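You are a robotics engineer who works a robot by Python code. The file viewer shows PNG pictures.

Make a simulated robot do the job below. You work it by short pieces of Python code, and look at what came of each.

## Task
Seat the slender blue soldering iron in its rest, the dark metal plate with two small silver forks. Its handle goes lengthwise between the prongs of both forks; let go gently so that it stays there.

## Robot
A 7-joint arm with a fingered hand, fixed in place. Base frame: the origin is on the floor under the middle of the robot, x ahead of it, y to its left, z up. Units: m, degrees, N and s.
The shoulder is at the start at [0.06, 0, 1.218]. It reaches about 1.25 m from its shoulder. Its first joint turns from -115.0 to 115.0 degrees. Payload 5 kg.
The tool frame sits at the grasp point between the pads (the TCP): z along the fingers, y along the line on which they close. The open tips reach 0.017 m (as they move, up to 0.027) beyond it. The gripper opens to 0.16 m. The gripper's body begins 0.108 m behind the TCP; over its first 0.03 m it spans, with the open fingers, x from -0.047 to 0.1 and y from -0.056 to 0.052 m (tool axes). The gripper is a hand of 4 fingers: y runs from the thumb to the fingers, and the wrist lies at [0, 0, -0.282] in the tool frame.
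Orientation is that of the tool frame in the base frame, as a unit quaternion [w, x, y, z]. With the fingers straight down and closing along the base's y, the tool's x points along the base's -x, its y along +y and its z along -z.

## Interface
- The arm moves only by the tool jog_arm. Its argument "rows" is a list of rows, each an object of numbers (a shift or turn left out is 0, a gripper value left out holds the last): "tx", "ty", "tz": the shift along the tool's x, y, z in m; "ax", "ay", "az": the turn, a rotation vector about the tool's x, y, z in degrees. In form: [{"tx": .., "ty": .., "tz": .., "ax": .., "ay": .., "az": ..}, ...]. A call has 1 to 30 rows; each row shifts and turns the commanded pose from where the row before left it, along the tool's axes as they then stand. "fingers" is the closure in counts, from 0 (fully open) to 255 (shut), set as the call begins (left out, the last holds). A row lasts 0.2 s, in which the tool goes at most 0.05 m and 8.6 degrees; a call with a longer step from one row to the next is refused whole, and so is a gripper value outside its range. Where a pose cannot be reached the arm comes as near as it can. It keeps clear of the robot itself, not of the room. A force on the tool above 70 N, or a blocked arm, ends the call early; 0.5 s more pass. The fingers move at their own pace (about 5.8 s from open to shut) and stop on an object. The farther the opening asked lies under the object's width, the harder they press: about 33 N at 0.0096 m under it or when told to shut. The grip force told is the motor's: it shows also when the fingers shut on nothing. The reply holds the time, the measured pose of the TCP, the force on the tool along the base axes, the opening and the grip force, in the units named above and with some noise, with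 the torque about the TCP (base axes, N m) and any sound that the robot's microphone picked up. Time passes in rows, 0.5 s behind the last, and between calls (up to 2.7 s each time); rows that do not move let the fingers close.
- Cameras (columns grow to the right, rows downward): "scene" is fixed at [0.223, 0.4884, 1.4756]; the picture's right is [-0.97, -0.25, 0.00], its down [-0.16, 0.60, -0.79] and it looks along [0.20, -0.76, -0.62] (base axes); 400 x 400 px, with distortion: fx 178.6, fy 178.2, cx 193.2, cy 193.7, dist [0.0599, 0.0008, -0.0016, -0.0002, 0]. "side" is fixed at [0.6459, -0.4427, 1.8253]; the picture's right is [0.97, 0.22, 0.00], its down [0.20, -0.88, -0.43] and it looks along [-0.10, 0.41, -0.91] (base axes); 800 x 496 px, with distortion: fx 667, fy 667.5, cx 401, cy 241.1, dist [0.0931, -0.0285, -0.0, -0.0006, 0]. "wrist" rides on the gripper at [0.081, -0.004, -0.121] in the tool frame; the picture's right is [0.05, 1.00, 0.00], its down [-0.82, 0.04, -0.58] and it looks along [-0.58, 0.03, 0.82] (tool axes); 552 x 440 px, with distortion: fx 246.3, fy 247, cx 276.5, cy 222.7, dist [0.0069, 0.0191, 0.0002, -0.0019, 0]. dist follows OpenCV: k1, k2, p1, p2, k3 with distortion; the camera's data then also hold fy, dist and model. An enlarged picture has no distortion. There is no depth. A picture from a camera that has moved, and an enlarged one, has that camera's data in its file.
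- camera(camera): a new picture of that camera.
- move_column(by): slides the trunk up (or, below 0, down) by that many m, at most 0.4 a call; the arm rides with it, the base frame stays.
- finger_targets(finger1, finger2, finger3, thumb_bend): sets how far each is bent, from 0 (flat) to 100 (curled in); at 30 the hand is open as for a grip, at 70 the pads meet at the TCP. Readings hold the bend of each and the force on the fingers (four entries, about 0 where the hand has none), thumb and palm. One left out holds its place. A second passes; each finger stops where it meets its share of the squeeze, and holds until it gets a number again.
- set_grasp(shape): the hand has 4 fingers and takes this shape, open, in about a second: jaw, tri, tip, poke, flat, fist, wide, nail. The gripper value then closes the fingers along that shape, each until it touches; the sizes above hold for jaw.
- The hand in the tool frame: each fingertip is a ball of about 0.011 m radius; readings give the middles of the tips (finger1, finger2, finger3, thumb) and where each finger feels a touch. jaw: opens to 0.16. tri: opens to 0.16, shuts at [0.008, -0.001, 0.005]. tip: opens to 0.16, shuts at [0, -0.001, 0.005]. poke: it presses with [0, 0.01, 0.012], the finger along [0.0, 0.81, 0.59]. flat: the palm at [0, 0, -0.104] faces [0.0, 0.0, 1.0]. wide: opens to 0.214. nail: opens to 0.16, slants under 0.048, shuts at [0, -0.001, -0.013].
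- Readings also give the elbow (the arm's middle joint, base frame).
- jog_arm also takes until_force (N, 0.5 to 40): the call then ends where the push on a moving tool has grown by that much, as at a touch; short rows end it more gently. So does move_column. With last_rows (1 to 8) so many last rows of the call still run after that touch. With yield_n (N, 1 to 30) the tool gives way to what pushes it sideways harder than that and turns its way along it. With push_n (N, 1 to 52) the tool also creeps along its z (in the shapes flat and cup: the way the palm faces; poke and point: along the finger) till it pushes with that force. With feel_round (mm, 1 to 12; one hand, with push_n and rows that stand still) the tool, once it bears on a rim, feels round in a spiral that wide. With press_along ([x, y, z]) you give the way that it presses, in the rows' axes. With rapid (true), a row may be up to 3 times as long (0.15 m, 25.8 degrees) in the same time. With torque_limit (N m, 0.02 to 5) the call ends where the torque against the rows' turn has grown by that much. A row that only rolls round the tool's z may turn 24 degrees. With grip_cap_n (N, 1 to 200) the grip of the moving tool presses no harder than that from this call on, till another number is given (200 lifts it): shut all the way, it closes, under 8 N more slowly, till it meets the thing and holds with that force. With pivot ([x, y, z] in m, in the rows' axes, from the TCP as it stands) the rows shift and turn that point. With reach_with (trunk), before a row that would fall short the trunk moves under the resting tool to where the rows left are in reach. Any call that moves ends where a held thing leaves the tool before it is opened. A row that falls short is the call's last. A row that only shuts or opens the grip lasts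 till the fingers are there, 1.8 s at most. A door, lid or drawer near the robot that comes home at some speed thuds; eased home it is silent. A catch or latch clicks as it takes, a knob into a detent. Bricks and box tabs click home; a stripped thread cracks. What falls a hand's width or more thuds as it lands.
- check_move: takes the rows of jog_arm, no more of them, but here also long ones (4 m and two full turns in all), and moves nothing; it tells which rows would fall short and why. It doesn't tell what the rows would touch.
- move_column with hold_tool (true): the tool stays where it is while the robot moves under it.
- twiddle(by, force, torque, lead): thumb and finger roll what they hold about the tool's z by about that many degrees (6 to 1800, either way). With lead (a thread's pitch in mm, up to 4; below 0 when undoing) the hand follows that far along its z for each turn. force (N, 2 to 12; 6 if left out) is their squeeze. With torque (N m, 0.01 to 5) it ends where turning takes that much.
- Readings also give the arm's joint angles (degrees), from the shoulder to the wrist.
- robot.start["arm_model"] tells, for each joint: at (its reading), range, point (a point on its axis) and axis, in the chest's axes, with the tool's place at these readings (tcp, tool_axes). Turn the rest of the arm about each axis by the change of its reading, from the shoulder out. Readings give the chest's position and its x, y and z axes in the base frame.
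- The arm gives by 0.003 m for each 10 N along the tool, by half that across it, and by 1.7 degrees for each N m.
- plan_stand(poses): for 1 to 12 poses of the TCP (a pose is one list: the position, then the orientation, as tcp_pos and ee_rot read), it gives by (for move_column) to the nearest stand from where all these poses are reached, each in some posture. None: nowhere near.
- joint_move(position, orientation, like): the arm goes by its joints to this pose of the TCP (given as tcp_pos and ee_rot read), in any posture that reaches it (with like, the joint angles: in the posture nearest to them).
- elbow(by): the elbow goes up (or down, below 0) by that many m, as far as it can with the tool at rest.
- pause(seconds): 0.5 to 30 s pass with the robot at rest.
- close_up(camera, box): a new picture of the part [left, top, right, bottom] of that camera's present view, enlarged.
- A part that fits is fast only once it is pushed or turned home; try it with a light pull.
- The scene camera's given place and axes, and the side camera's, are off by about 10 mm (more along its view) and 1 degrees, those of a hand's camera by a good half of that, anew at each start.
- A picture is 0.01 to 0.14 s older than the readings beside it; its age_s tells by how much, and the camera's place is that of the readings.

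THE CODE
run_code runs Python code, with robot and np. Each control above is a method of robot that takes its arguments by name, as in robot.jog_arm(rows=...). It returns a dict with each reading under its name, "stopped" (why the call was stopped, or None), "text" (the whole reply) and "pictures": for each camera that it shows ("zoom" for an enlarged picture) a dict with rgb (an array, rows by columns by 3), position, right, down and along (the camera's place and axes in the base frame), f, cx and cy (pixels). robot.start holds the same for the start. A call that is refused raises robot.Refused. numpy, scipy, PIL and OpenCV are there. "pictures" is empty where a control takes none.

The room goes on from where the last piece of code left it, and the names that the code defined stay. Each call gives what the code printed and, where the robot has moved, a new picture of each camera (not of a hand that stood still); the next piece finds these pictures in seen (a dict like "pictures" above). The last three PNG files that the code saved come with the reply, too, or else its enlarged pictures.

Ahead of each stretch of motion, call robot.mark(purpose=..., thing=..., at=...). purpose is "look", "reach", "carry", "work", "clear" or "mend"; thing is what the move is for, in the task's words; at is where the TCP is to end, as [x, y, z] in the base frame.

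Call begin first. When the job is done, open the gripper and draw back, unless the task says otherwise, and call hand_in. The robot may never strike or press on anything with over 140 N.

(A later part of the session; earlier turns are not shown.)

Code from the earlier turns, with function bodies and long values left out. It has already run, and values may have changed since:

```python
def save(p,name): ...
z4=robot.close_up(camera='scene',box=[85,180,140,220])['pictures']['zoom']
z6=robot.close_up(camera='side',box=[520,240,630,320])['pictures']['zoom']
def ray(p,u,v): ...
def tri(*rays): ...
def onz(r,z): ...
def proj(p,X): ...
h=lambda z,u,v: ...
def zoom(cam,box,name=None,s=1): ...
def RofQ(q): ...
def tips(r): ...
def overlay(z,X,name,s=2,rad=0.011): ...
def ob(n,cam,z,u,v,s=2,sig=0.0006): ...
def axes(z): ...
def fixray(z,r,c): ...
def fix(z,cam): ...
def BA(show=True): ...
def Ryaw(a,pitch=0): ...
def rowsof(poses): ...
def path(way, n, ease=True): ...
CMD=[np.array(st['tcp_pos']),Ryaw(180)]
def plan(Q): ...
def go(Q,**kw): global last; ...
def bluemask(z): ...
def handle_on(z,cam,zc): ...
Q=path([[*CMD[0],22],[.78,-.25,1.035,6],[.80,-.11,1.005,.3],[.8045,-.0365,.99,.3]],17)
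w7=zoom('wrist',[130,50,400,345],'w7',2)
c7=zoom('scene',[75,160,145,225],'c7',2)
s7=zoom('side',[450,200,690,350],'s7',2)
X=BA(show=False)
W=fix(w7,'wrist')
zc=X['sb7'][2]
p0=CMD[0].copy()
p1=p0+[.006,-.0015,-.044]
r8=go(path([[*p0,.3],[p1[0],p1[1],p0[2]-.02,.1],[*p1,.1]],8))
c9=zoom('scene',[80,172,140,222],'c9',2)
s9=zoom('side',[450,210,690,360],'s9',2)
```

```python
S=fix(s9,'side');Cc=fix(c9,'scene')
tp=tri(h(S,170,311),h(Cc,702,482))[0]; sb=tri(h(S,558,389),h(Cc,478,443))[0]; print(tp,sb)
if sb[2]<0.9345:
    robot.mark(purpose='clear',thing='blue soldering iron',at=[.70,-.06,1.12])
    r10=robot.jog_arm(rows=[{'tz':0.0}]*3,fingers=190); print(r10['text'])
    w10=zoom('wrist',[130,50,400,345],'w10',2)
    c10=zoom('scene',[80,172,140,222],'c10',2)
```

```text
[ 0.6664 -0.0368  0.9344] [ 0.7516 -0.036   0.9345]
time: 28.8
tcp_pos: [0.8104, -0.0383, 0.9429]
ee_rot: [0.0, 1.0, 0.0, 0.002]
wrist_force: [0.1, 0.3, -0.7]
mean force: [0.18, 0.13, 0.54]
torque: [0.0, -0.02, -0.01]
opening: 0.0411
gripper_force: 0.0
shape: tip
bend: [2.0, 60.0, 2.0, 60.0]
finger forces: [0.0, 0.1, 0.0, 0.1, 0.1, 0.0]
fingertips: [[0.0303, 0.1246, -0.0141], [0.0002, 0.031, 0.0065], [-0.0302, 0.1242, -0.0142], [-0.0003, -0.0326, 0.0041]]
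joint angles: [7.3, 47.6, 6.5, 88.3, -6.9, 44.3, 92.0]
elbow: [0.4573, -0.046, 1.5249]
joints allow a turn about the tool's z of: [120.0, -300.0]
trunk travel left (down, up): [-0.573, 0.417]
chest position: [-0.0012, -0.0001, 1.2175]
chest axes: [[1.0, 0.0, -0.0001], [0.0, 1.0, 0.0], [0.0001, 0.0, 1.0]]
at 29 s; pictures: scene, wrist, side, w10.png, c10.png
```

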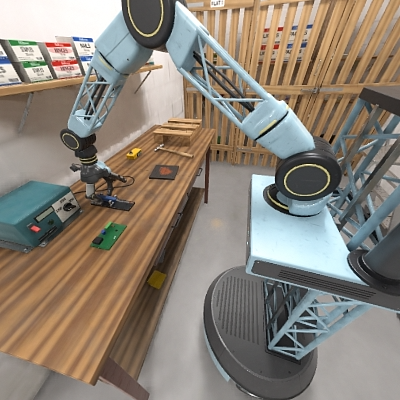

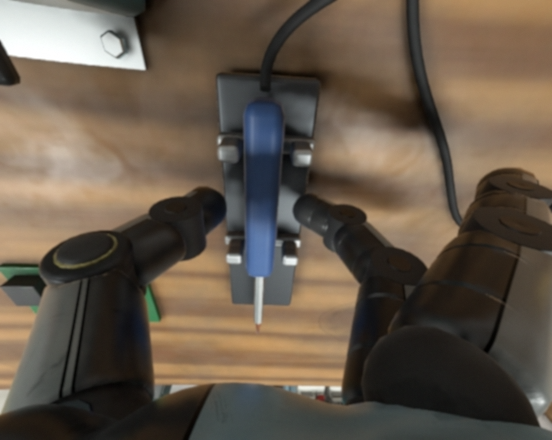

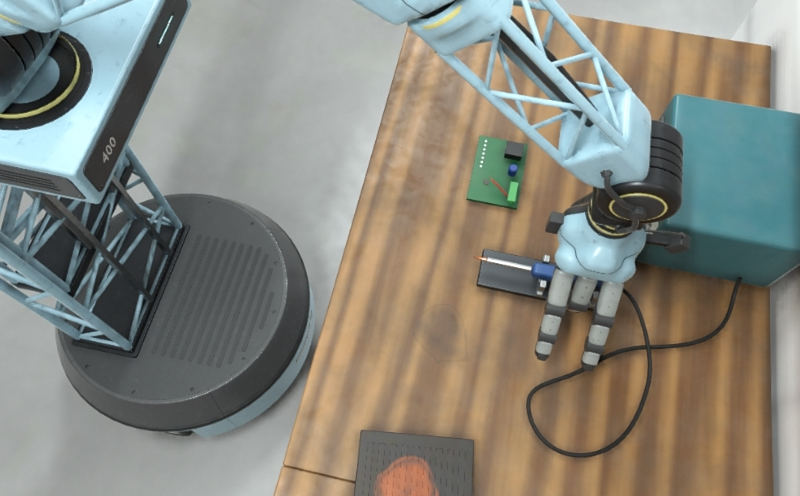

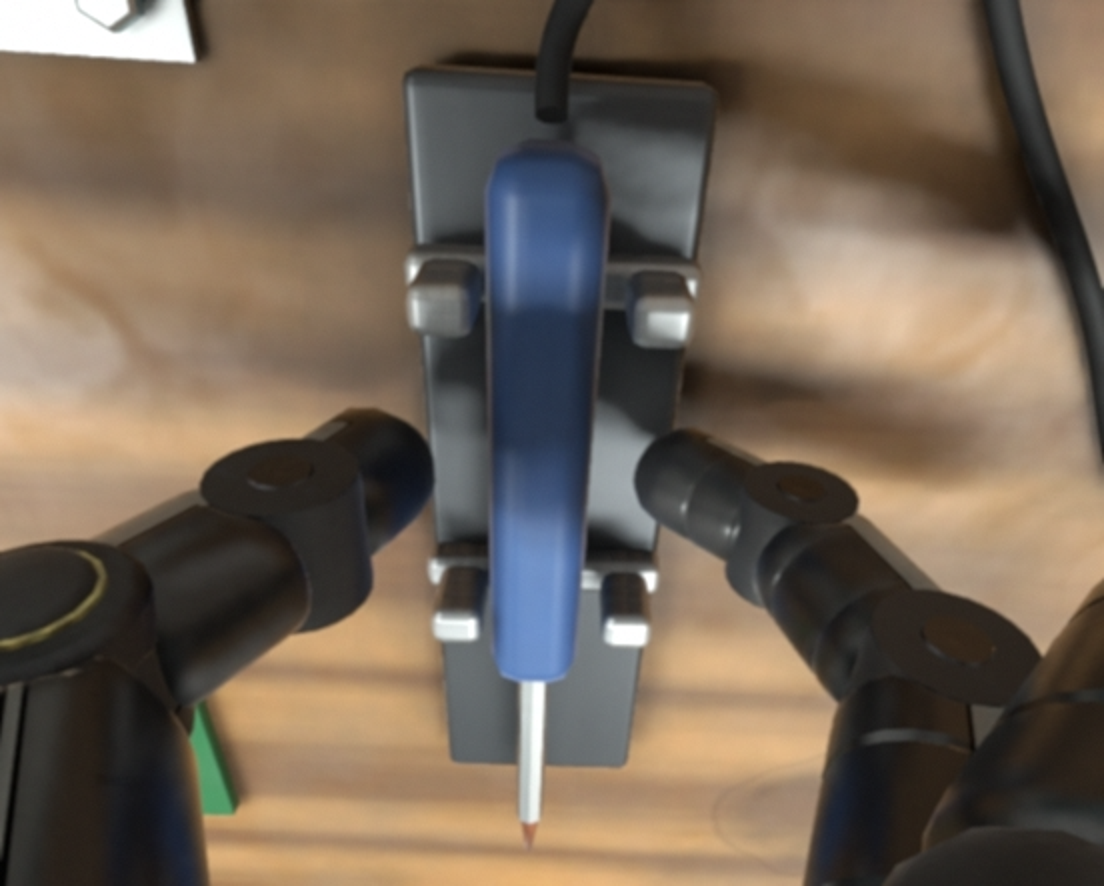

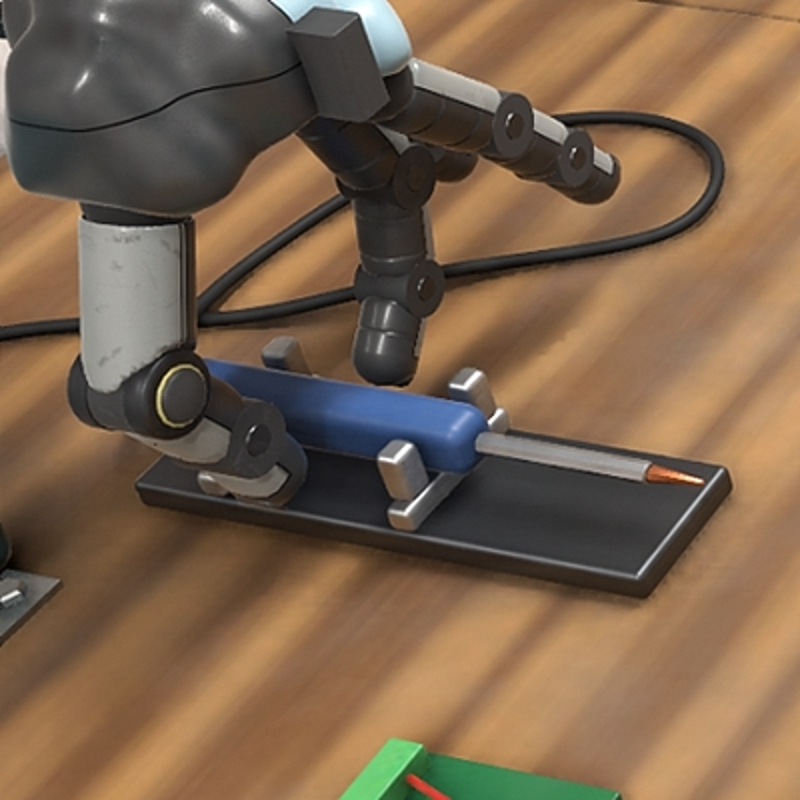

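```python
CMD[:]=[np.array(r10['tcp_pos']),RofQ(r10['ee_rot'])]
p0=CMD[0].copy()
robot.mark(purpose='clear',thing='blue soldering iron',at=[.64,-.038,1.13])
r11=go(path([[*p0,0],[p0[0]-.002,p0[1],.99,0],[.75,-.038,1.065,0],[.64,-.038,1.13,0]],16),fingers=0)
c11=zoom('scene',[82,180,138,220],'c11',2)
s11=zoom('side',[465,225,660,335],'s11',2)
```

```text
time: 32.3
tcp_pos: [0.6409, -0.0382, 1.1304]
ee_rot: [0.001, 1.0, 0.0, -0.001]
wrist_force: [0.1, -0.1, -0.4]
torque: [0.01, 0.0, 0.03]
opening: 0.1601
gripper_force: 0.1
shape: tip
bend: [2.0, 30.0, 2.0, 27.0]
finger forces: [0.0, 0.1, 0.0, 0.1, 0.1, 0.0]
fingertips: [[0.0306, 0.1234, -0.0146], [0.0004, 0.0909, 0.0075], [-0.0298, 0.1243, -0.0156], [-0.0003, -0.0924, 0.0038]]
joint angles: [10.2, 19.1, 7.8, 111.2, -3.5, 50.1, 89.4]
elbow: [0.261, -0.0291, 1.676]
joints allow a turn about the tool's z of: [90.0, -310.0]
trunk travel left (down, up): [-0.573, 0.417]
chest position: [-0.0014, -0.0, 1.2174]
chest axes: [[1.0, 0.0, 0.0], [0.0, 1.0, -0.0001], [0.0, 0.0001, 1.0]]
yaw -0.00011459155902601188 z [-0.002 -0.002 -1.   ]
at 32 s; pictures: scene, wrist, side, c11.png, s11.png
```

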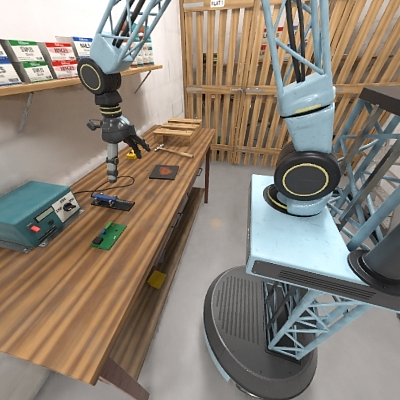

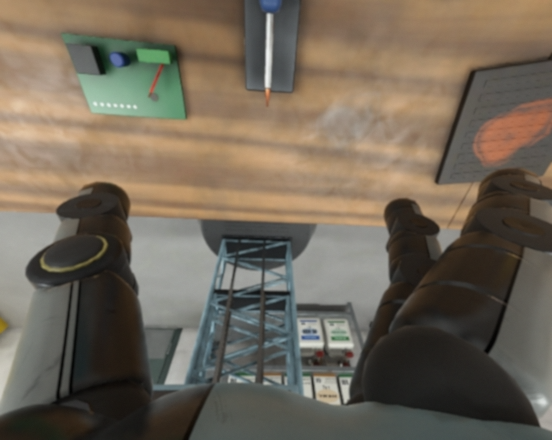

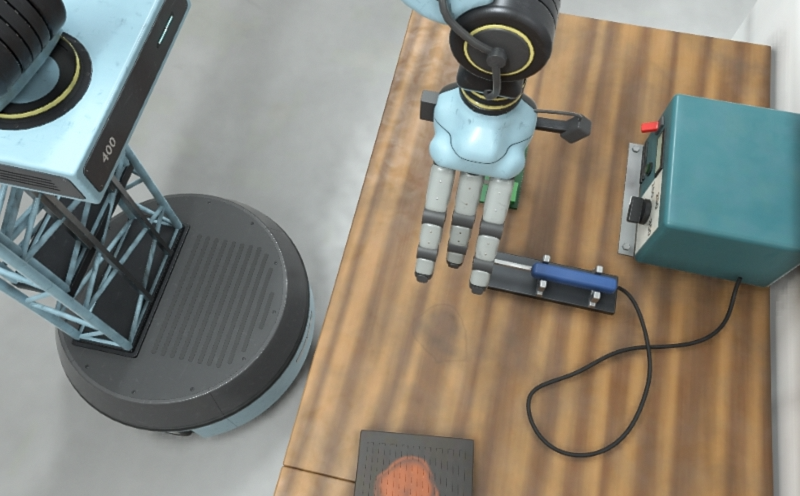

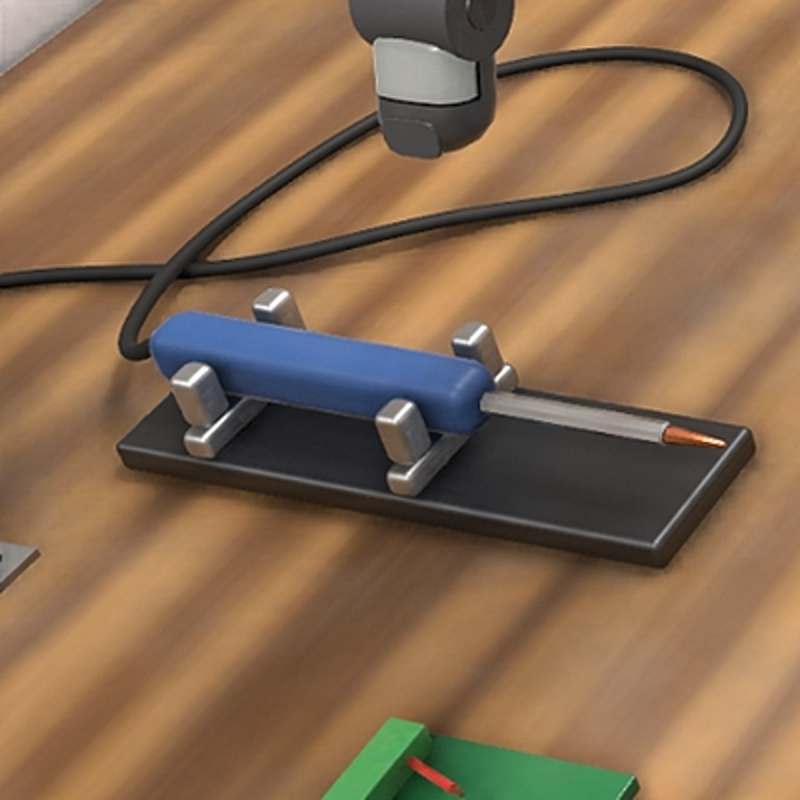

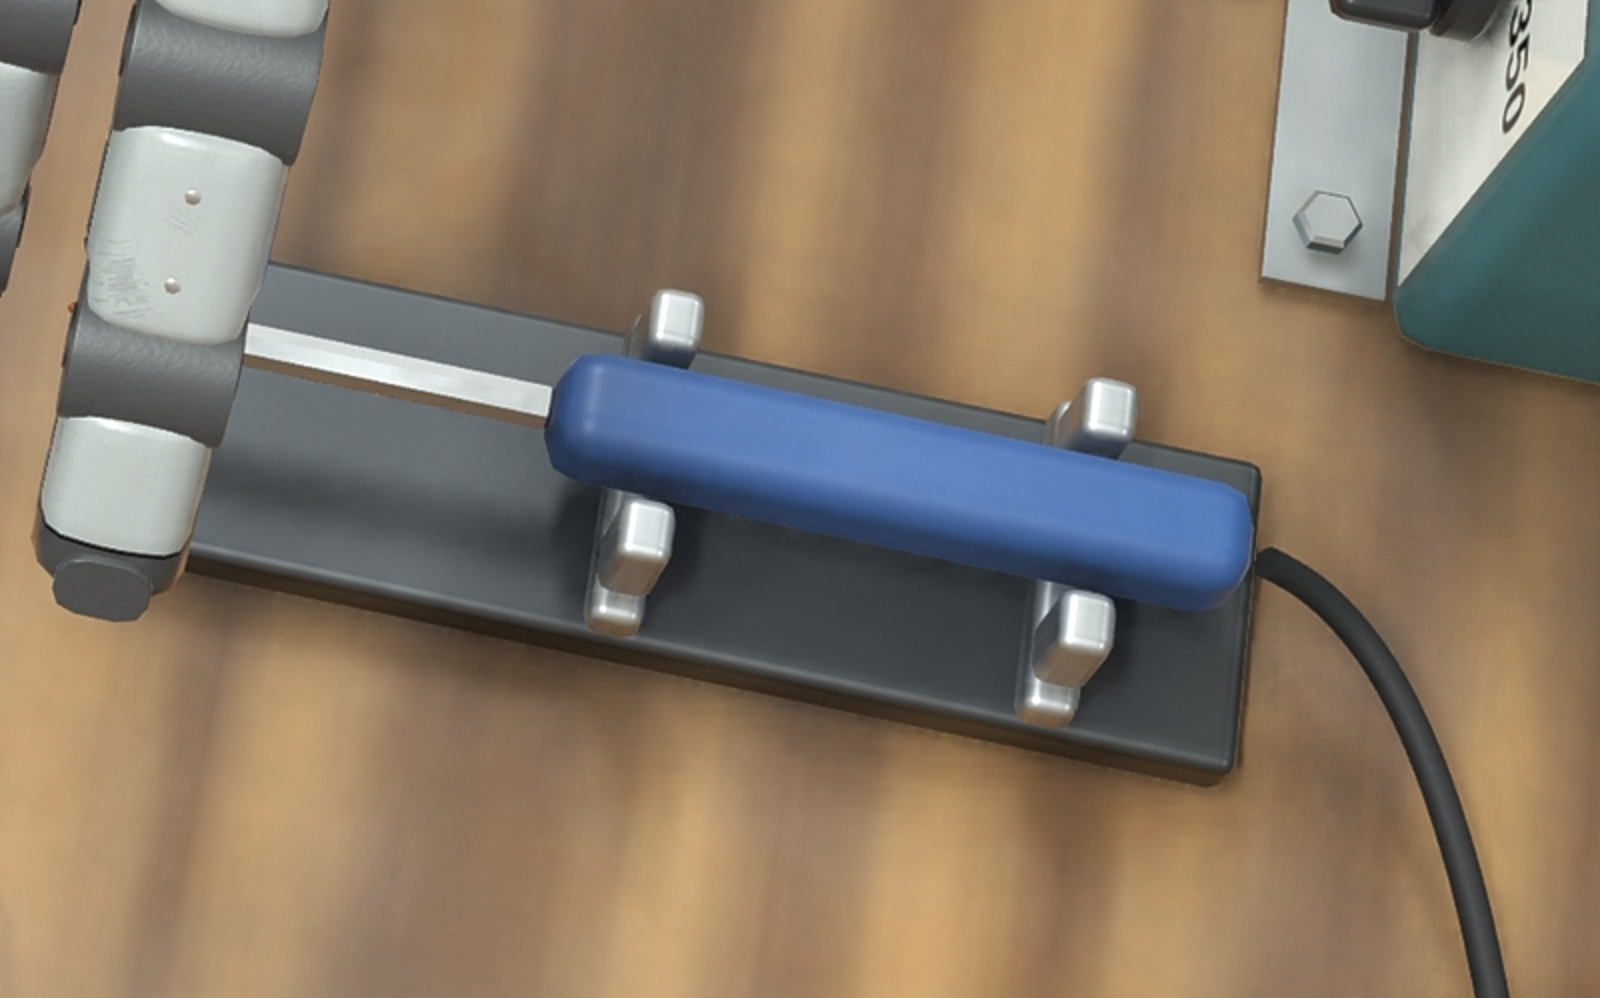

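Request:
hand_in()

```text
Handed in.
```

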